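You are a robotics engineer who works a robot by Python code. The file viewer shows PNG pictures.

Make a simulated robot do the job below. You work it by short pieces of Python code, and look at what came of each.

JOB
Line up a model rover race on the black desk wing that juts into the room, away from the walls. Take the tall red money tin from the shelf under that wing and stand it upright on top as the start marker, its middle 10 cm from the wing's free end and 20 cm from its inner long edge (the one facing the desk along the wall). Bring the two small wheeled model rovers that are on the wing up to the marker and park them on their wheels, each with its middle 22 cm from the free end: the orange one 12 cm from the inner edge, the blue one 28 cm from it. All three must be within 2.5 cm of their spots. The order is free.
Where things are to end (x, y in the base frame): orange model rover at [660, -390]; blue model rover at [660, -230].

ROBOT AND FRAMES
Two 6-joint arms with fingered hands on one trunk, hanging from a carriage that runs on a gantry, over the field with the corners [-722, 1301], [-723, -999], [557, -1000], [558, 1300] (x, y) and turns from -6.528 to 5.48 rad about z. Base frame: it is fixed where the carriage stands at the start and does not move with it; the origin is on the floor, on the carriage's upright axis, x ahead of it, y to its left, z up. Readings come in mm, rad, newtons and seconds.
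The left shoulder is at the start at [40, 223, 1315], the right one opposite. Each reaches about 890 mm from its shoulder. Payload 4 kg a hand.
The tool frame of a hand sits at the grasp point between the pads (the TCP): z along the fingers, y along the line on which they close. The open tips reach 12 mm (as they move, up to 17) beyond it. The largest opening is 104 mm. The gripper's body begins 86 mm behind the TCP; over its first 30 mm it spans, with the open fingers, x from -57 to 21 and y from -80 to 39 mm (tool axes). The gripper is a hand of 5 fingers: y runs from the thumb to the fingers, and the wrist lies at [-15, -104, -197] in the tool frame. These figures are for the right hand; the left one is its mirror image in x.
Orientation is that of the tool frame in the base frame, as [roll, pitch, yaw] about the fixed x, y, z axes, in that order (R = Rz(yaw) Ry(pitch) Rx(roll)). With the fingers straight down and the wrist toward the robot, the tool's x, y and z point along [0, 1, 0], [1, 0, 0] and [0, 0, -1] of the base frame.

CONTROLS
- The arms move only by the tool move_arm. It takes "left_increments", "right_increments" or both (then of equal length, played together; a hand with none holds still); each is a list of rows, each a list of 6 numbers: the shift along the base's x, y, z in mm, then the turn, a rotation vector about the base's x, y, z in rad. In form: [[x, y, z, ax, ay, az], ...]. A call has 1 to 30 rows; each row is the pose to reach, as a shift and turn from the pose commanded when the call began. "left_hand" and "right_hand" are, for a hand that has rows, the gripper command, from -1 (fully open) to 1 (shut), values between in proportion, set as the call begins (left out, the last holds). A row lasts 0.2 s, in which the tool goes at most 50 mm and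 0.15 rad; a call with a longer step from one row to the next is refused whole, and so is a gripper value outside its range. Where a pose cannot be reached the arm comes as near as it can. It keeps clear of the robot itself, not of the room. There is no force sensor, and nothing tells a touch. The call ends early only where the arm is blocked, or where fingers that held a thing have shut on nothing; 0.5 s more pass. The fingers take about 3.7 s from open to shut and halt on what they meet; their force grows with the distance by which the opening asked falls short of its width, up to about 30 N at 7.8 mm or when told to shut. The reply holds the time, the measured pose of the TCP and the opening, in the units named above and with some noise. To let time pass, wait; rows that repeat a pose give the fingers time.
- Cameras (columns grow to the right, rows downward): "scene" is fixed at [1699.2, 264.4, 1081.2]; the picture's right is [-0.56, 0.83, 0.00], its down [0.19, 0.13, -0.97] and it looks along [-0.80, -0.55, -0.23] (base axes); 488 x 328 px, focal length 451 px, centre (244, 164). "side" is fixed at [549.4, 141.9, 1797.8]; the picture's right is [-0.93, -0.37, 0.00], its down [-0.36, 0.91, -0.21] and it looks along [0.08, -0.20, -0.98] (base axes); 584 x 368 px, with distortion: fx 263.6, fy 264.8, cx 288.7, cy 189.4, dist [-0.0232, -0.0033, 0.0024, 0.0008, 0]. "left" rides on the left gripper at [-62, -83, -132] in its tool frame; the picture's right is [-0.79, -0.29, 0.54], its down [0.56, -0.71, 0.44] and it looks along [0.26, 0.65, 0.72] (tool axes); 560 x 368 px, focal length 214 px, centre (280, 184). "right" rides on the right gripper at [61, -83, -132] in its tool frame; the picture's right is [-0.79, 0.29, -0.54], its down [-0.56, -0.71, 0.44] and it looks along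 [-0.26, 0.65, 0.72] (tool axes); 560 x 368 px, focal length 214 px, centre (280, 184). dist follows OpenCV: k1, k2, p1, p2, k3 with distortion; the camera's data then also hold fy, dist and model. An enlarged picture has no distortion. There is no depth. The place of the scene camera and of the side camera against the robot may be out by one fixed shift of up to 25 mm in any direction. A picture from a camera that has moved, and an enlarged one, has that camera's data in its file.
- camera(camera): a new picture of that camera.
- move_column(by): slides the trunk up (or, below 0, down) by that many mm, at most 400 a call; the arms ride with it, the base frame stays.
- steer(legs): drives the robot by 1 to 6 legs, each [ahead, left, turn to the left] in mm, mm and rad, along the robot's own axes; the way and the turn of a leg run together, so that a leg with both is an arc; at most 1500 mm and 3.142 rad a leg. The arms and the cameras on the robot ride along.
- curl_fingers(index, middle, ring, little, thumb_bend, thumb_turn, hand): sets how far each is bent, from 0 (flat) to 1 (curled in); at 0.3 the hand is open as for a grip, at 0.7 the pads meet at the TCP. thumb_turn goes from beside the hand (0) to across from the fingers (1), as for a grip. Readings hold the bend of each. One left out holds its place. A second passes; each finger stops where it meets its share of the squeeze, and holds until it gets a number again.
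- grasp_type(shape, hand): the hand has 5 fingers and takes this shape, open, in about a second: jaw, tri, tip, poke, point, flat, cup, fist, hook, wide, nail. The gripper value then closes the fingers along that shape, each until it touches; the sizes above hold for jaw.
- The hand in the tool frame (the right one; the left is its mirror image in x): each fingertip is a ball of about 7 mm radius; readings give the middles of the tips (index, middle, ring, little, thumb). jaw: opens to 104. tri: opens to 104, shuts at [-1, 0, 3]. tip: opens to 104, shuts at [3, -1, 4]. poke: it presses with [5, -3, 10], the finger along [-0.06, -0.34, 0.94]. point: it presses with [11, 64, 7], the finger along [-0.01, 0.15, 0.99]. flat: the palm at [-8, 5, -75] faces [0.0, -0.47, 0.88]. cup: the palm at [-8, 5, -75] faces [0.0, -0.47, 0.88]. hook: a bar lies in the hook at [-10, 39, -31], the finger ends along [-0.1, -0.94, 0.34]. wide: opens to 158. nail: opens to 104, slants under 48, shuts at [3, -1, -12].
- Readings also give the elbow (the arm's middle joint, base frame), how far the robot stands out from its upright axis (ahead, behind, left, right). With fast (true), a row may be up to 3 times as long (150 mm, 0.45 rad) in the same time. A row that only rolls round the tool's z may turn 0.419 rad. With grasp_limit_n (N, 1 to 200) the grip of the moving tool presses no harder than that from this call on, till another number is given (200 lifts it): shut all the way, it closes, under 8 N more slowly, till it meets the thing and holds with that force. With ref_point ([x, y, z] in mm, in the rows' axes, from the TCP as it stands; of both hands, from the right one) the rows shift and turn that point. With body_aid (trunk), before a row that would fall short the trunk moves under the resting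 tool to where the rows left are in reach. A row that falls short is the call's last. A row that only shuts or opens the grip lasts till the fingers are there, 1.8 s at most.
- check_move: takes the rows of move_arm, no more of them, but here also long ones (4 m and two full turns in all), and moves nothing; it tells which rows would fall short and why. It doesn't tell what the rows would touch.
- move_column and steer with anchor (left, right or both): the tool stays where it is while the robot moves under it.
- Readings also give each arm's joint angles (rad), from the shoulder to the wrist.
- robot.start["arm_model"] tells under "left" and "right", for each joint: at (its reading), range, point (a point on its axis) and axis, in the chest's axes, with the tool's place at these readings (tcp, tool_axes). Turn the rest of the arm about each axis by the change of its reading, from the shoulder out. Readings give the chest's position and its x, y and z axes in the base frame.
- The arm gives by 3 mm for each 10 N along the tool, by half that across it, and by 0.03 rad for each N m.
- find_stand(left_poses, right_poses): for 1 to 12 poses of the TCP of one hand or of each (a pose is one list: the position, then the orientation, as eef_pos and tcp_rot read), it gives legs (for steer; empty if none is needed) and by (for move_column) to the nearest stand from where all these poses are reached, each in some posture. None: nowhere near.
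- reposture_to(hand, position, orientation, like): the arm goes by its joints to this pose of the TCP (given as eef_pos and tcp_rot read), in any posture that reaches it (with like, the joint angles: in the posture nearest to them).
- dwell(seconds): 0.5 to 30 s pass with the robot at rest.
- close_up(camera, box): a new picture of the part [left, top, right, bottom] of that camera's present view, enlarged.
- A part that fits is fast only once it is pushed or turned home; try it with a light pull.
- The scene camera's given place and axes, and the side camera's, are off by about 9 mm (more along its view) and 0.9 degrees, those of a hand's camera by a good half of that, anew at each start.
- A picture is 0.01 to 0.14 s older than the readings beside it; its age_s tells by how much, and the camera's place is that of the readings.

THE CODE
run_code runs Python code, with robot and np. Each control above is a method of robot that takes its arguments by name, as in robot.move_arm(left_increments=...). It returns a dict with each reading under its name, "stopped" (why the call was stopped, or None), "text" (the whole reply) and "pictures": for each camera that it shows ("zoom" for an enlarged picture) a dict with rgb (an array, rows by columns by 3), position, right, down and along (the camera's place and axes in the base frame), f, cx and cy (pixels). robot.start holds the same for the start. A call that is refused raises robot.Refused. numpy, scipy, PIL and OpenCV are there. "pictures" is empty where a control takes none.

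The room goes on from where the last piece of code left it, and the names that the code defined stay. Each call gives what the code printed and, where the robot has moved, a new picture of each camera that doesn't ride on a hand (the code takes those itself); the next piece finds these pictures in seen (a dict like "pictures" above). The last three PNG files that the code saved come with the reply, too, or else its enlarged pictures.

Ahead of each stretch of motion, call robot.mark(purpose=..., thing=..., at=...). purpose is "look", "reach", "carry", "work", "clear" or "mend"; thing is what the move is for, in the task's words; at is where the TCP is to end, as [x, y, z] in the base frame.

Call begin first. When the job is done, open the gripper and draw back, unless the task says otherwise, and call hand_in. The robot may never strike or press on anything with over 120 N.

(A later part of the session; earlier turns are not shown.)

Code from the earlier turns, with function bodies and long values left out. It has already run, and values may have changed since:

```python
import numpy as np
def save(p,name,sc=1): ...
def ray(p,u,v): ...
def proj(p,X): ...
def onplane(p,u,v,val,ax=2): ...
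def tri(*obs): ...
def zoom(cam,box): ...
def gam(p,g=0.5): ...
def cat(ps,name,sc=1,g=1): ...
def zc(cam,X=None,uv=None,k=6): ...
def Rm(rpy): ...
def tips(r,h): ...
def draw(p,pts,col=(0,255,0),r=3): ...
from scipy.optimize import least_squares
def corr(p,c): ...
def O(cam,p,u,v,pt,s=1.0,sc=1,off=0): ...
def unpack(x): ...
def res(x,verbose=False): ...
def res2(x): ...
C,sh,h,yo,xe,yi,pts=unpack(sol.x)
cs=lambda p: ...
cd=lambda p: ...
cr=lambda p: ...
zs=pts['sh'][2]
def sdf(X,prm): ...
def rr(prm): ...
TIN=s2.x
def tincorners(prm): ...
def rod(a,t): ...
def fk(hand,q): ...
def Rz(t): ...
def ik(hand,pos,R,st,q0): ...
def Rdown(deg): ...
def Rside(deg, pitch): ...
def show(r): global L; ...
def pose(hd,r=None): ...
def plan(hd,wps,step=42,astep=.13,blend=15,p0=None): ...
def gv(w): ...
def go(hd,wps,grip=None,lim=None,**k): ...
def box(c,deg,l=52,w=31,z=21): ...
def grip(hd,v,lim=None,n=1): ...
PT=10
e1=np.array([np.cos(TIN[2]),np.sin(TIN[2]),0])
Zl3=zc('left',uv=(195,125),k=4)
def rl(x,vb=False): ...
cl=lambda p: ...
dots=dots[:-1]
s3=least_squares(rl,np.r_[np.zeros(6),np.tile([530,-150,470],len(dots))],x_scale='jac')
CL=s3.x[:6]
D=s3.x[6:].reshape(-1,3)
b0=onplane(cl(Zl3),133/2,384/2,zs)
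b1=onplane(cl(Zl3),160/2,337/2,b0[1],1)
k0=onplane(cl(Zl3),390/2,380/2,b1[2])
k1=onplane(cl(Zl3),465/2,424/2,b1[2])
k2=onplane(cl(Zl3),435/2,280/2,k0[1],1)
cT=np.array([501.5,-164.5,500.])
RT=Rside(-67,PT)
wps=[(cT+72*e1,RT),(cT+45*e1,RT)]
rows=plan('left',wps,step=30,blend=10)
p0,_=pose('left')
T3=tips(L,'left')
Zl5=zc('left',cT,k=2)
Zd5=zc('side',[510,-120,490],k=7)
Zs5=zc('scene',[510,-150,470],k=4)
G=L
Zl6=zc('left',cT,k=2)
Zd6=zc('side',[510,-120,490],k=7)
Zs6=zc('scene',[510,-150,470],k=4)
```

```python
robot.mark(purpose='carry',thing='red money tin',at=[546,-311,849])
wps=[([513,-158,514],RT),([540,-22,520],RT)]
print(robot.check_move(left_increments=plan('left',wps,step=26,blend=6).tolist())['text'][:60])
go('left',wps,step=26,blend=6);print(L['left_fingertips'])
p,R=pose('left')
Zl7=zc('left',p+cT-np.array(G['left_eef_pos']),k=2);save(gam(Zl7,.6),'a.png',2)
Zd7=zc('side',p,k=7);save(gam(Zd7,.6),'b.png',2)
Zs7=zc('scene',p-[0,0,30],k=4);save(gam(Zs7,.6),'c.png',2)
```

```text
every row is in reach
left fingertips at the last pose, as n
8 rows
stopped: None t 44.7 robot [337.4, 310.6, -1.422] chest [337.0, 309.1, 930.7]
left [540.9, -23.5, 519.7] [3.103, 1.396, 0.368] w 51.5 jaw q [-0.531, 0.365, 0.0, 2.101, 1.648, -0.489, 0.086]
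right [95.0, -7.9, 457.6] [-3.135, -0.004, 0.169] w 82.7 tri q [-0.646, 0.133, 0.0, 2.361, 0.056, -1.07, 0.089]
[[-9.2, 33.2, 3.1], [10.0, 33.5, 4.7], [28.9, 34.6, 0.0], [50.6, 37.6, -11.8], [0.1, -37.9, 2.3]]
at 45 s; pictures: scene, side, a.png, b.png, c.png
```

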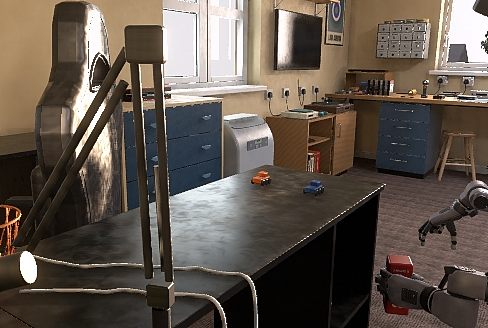

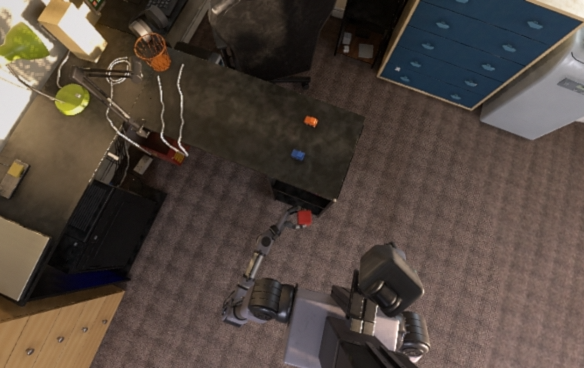

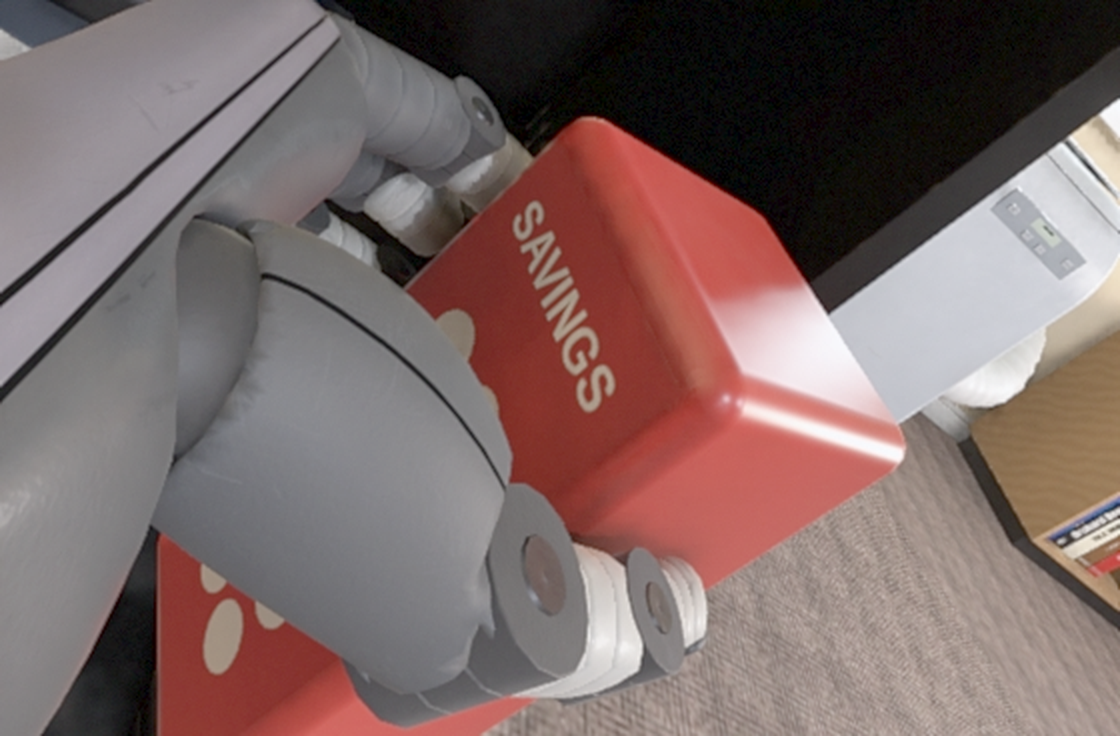

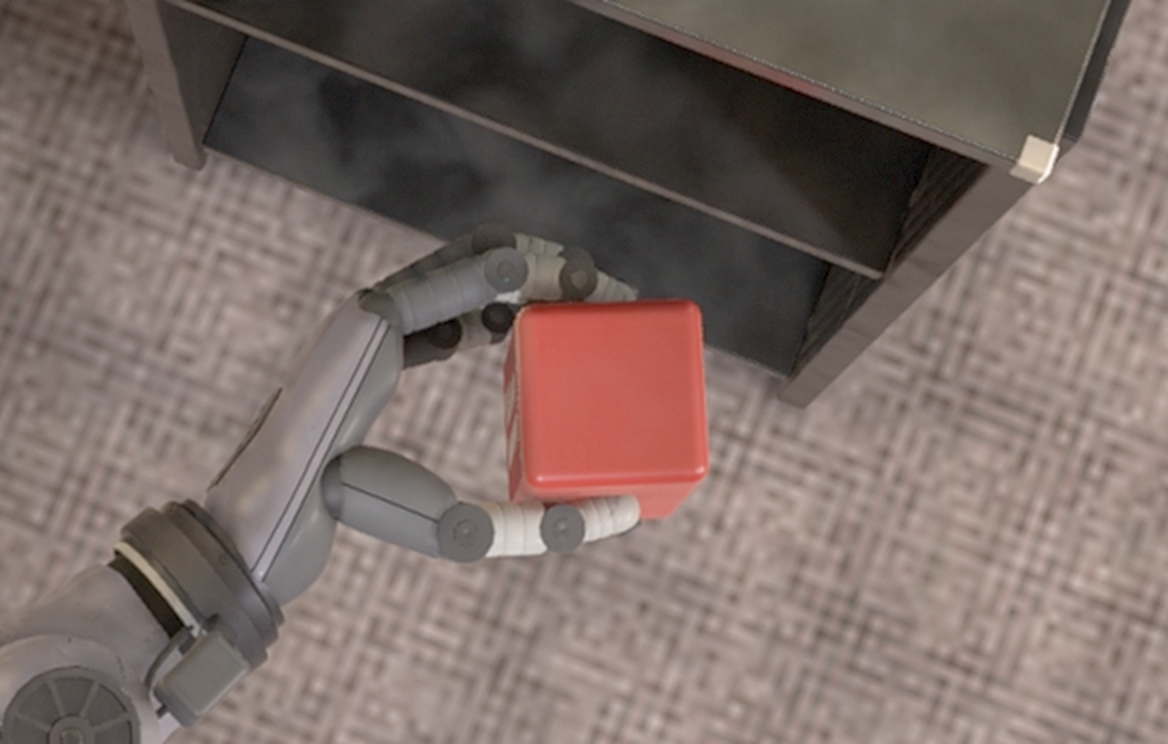

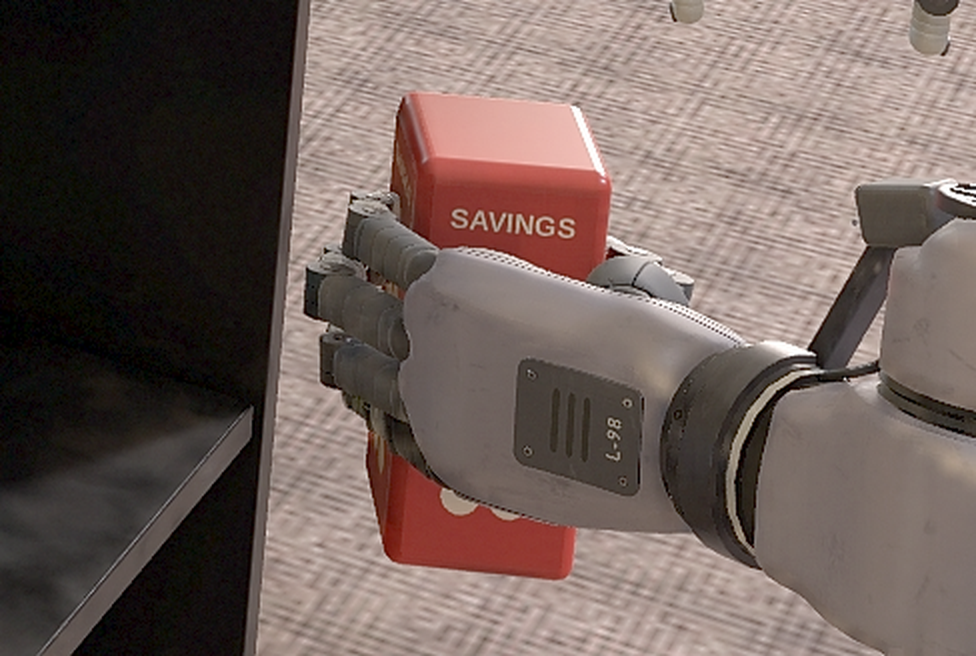

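```python
show(robot.move_column(by=370))
assert L['stopped'] is None and L['left_eef_pos'][2]>880 and L['left_gripper_width']>45
p,R=pose('left')
Zs8=zc('scene',p-[0,0,30],k=3)
RP=rod(e1,-0.011)@RT
wps=[([547,-309,886],RP),([547,-311,851],RP)]
print(robot.check_move(left_increments=plan('left',wps,step=32,blend=10).tolist())['text'][:300])
tc=[[*(c+p[:2]-np.array(G['left_eef_pos'])[:2]),z+p[2]-499] for c in tincorners(TIN) for z in (zs,zs+152)]
save(gam(draw(cs(Zs8),tc),.7),'a.png',2)
```

```text
stopped: None t 49.7 robot [337.4, 310.6, -1.422] chest [336.7, 309.4, 1299.6]
left [539.1, -23.6, 889.1] [3.118, 1.397, 0.383] w 51.5 jaw q [-0.531, 0.365, 0.0, 2.101, 1.646, -0.492, 0.087]
right [94.5, -7.5, 826.3] [-3.137, -0.004, 0.169] w 82.7 tri q [-0.648, 0.134, 0.0, 2.36, 0.056, -1.068, 0.091]
every row is in reach
left fingertips at the last pose, as now bent (base frame): [[556.0, -344.0, 860.0], [559.0, -344.0, 842.0], [566.0, -341.0, 823.0], [581.0, -339.0, 804.0], [530.0, -278.0, 851.0]]
at 50 s; pictures: scene, side, a.png
```

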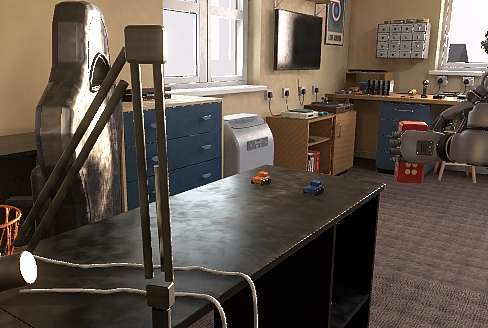

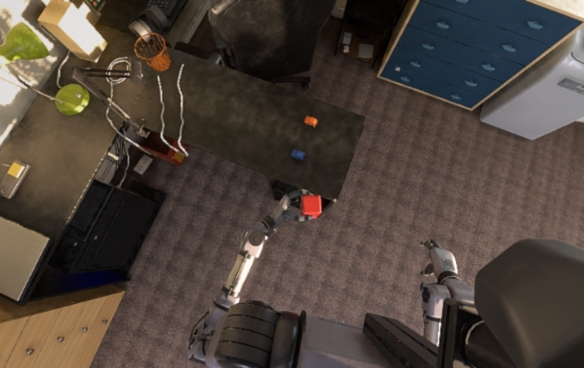

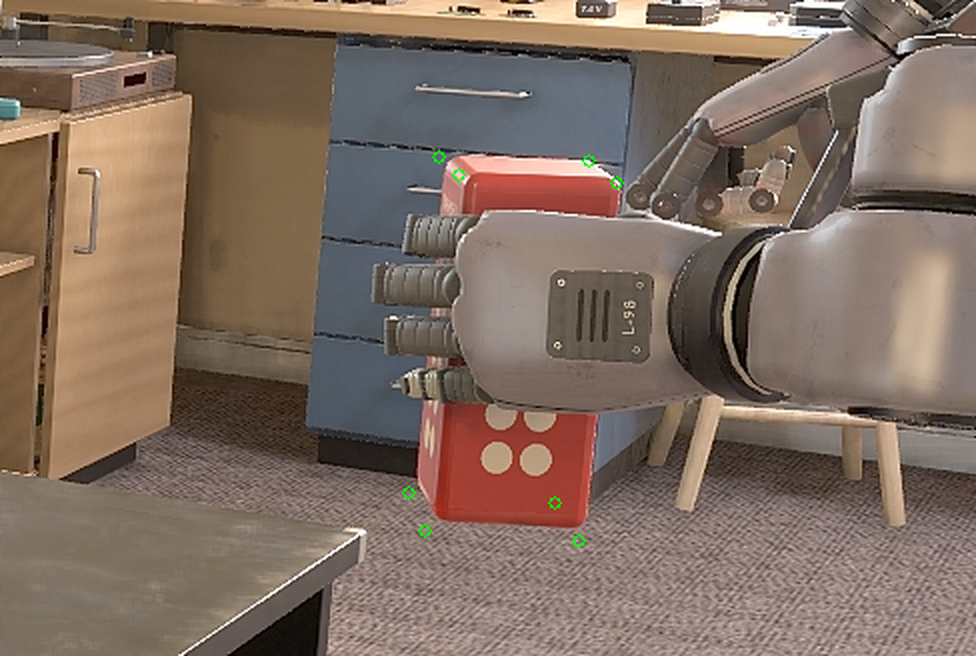

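```python
go('left',[([547,-310,886],RP),([547,-312,849],RP)],step=32,blend=10)
p,R=pose('left')
Zs9=zc('scene',[545,-310,790],k=4);Zd9=zc('side',[570,-290,800],k=5);Zl9=zc('left',[570,-290,750],k=3)
tc=[[*(c-TIN[:2]+[545,-310]),z] for c in tincorners(TIN) for z in (h,h+152)]
save(gam(draw(cs(Zs9),tc),.7),'a.png',2);save(gam(draw(cd(Zd9),tc),.7),'b.png',2);save(gam(draw(cl(Zl9),tc),.7),'c.png',2)
```

```text
12 rows
stopped: None t 52.6 robot [337.4, 310.6, -1.422] chest [336.7, 309.4, 1299.7]
left [548.6, -312.4, 848.2] [3.065, 1.399, 0.326] w 51.5 jaw q [0.401, 0.103, 0.0, 1.044, 1.614, -0.714, -0.155]
right [96.0, -8.2, 827.3] [-3.137, -0.004, 0.169] w 82.7 tri q [-0.648, 0.134, 0.0, 2.361, 0.056, -1.07, 0.091]
at 53 s; pictures: scene, side, a.png, b.png, c.png
```

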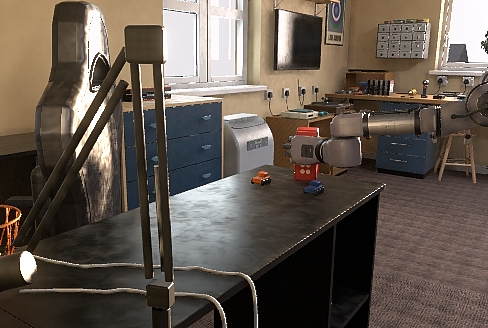

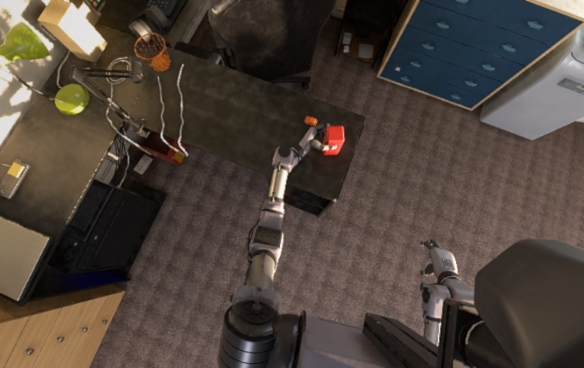

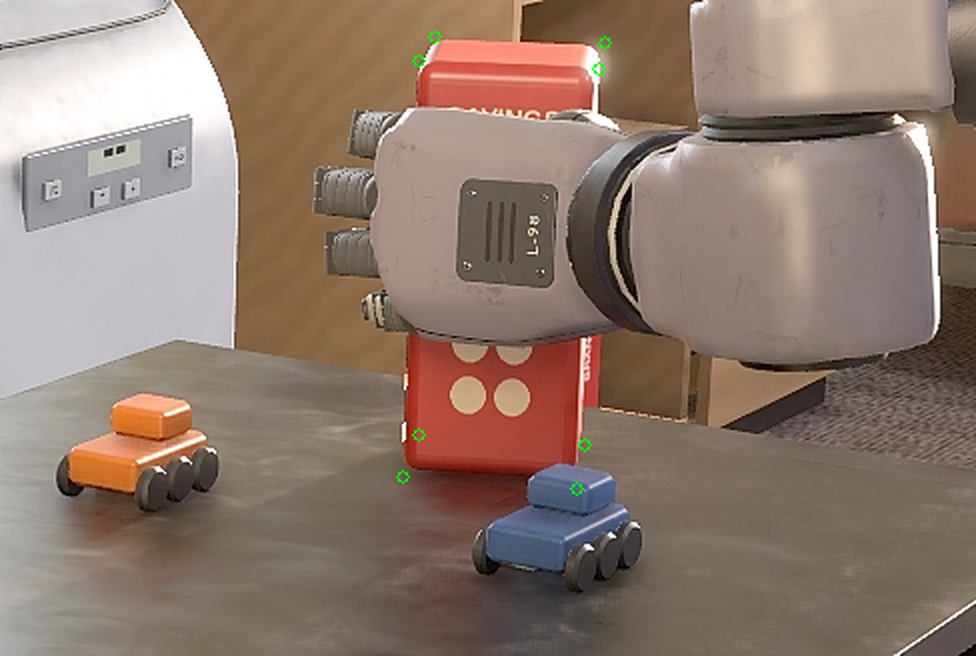

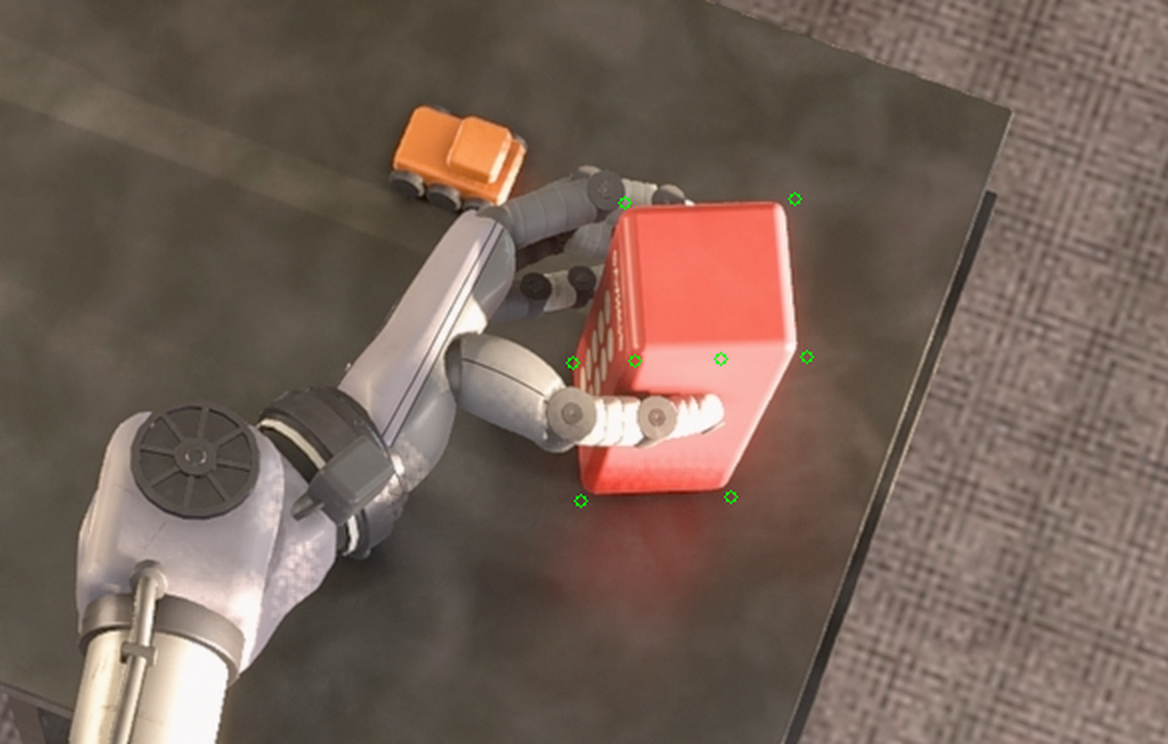

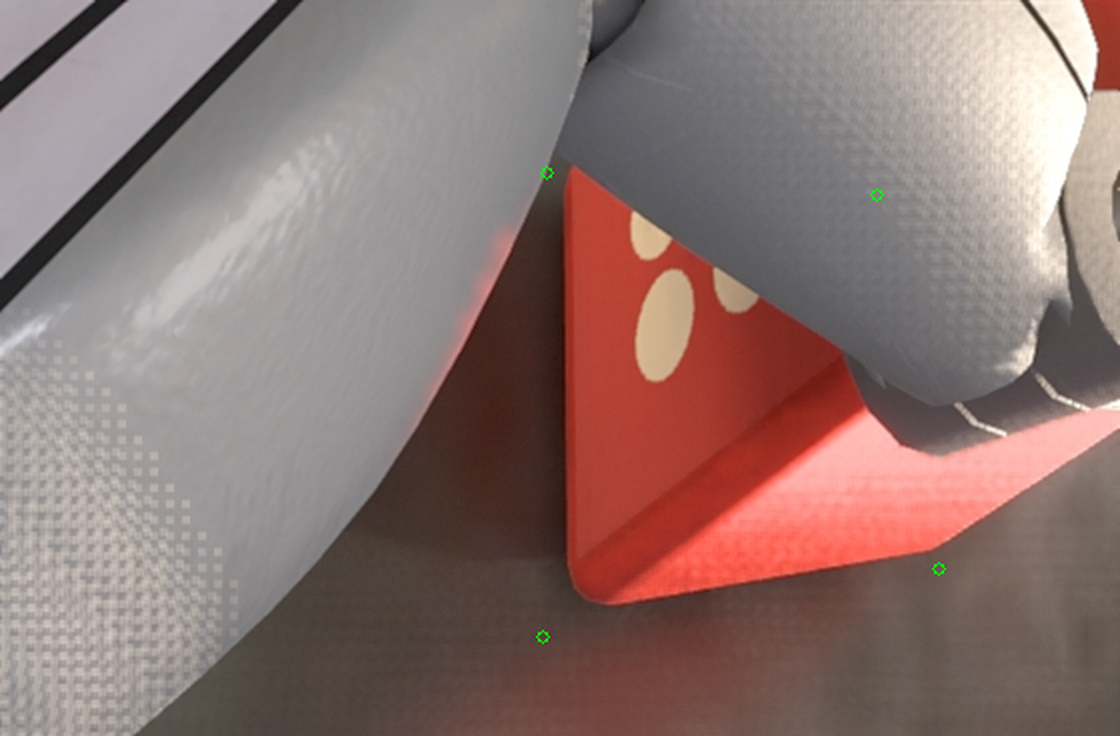

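```python
robot.mark(purpose='clear',thing='red money tin',at=[655,-150,935])
grip('left',gv(98))
assert L['left_gripper_width']>85
p,R=pose('left')
wps=[(p+88*e1+[0,0,35],R),([655,-150,935],R)]
c=robot.check_move(left_increments=plan('left',wps,step=32,blend=12).tolist())['text'];print(c[:60])
if c.startswith('every row'): go('left',wps,step=32,blend=12)
Zs10=zc('scene',[600,-310,790],k=3.5);Zd10=zc('side',[570,-310,780],k=4)
save(gam(draw(cs(Zs10),tc+box([660,-390],0,50,28)+box([660,-230],0,50,28)),.7),'a.png',2);save(gam(draw(cd(Zd10),tc+box([660,-390],0,50,28)+box([660,-230],0,50,28)),.7),'b.png',2)
```

```text
stopped: None t 54.3 robot [337.4, 310.6, -1.422] chest [336.7, 309.3, 1299.7]
left [548.6, -312.7, 849.8] [3.063, 1.399, 0.325] w 96.1 jaw q [0.398, 0.103, 0.0, 1.051, 1.606, -0.712, -0.148]
right [96.0, -8.4, 827.3] [-3.137, -0.004, 0.169] w 82.7 tri q [-0.648, 0.134, 0.0, 2.361, 0.056, -1.07, 0.091]
[[-11.7, 56.2, 4.0], [9.4, 55.6, 4.2], [30.8, 56.0, -0.2], [55.3, 55.1, -18.1], [0.3, -57.5, 2.2]]
every row is in reach
left fingertips at the last pose, as n
9 rows
stopped: None t 56.6 robot [337.4, 310.6, -1.422] chest [336.7, 309.3, 1299.6]
left [654.6, -149.7, 934.5] [3.063, 1.399, 0.325] w 96.2 jaw q [-0.127, 0.585, 0.0, 1.822, 1.772, -0.567, 0.253]
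right [95.9, -8.4, 827.4] [-3.136, -0.002, 0.17] w 82.7 tri q [-0.648, 0.134, 0.0, 2.361, 0.058, -1.07, 0.091]
at 57 s; pictures: scene, side, a.png, b.png
```

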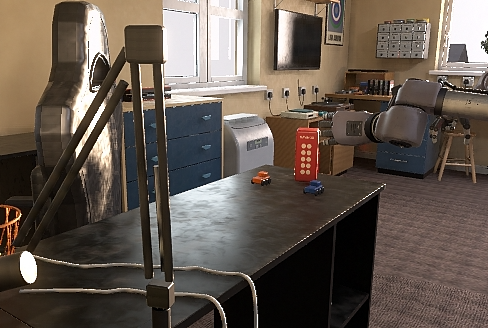

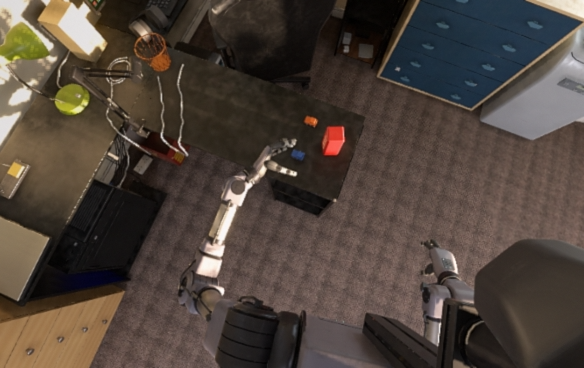

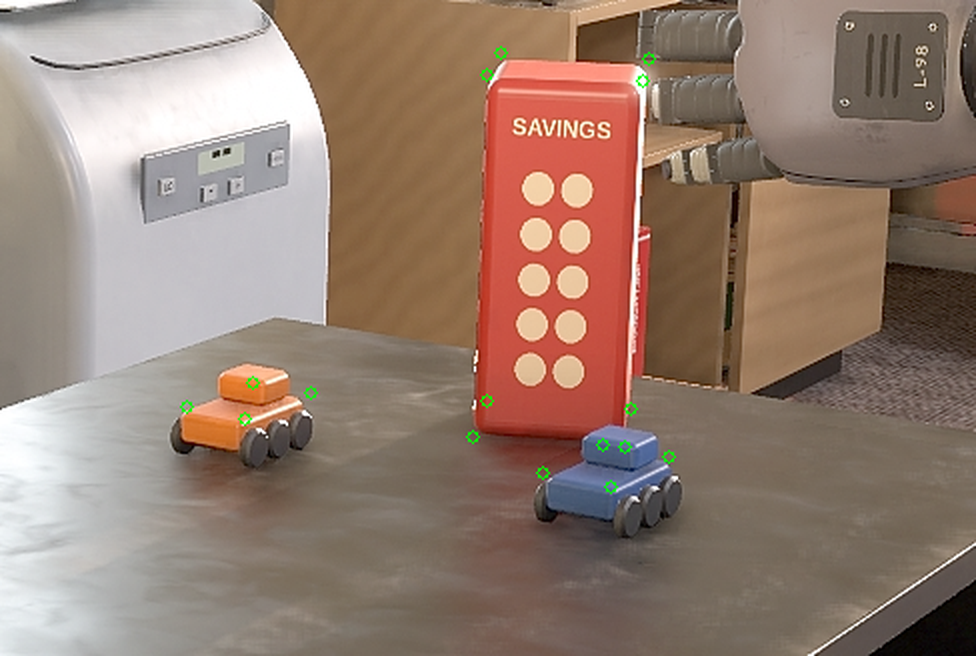

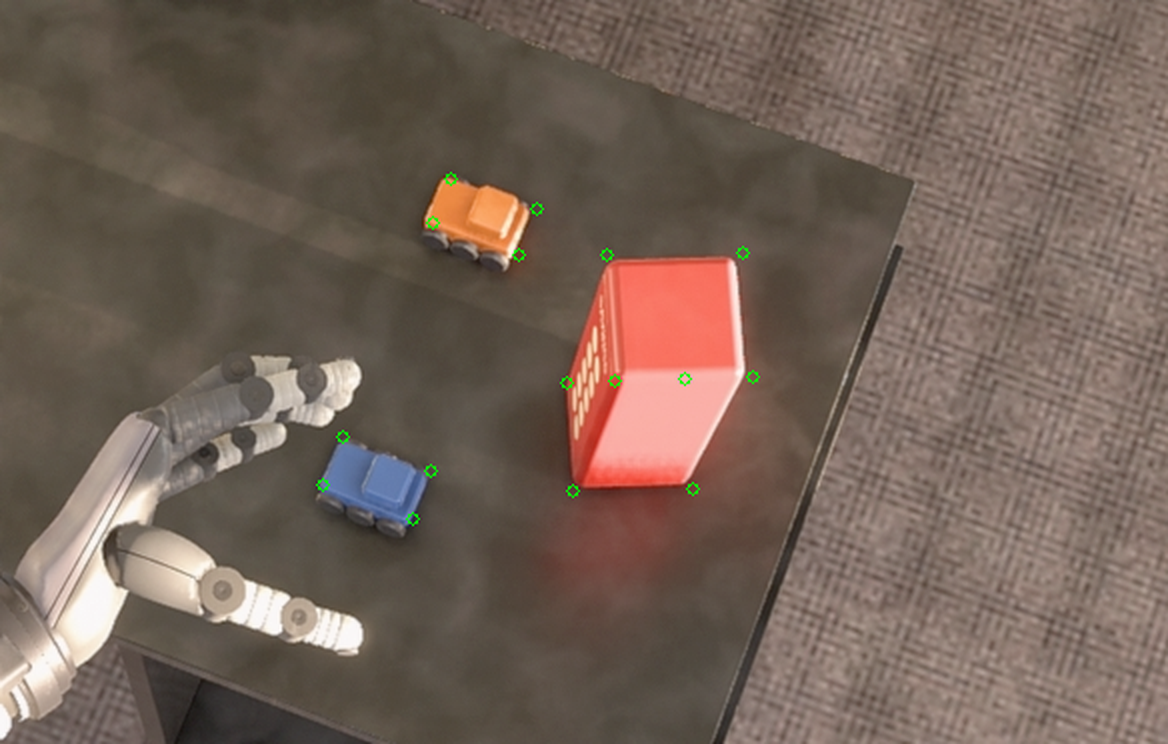

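Request:
hand_in()

```text
Handed in.
```

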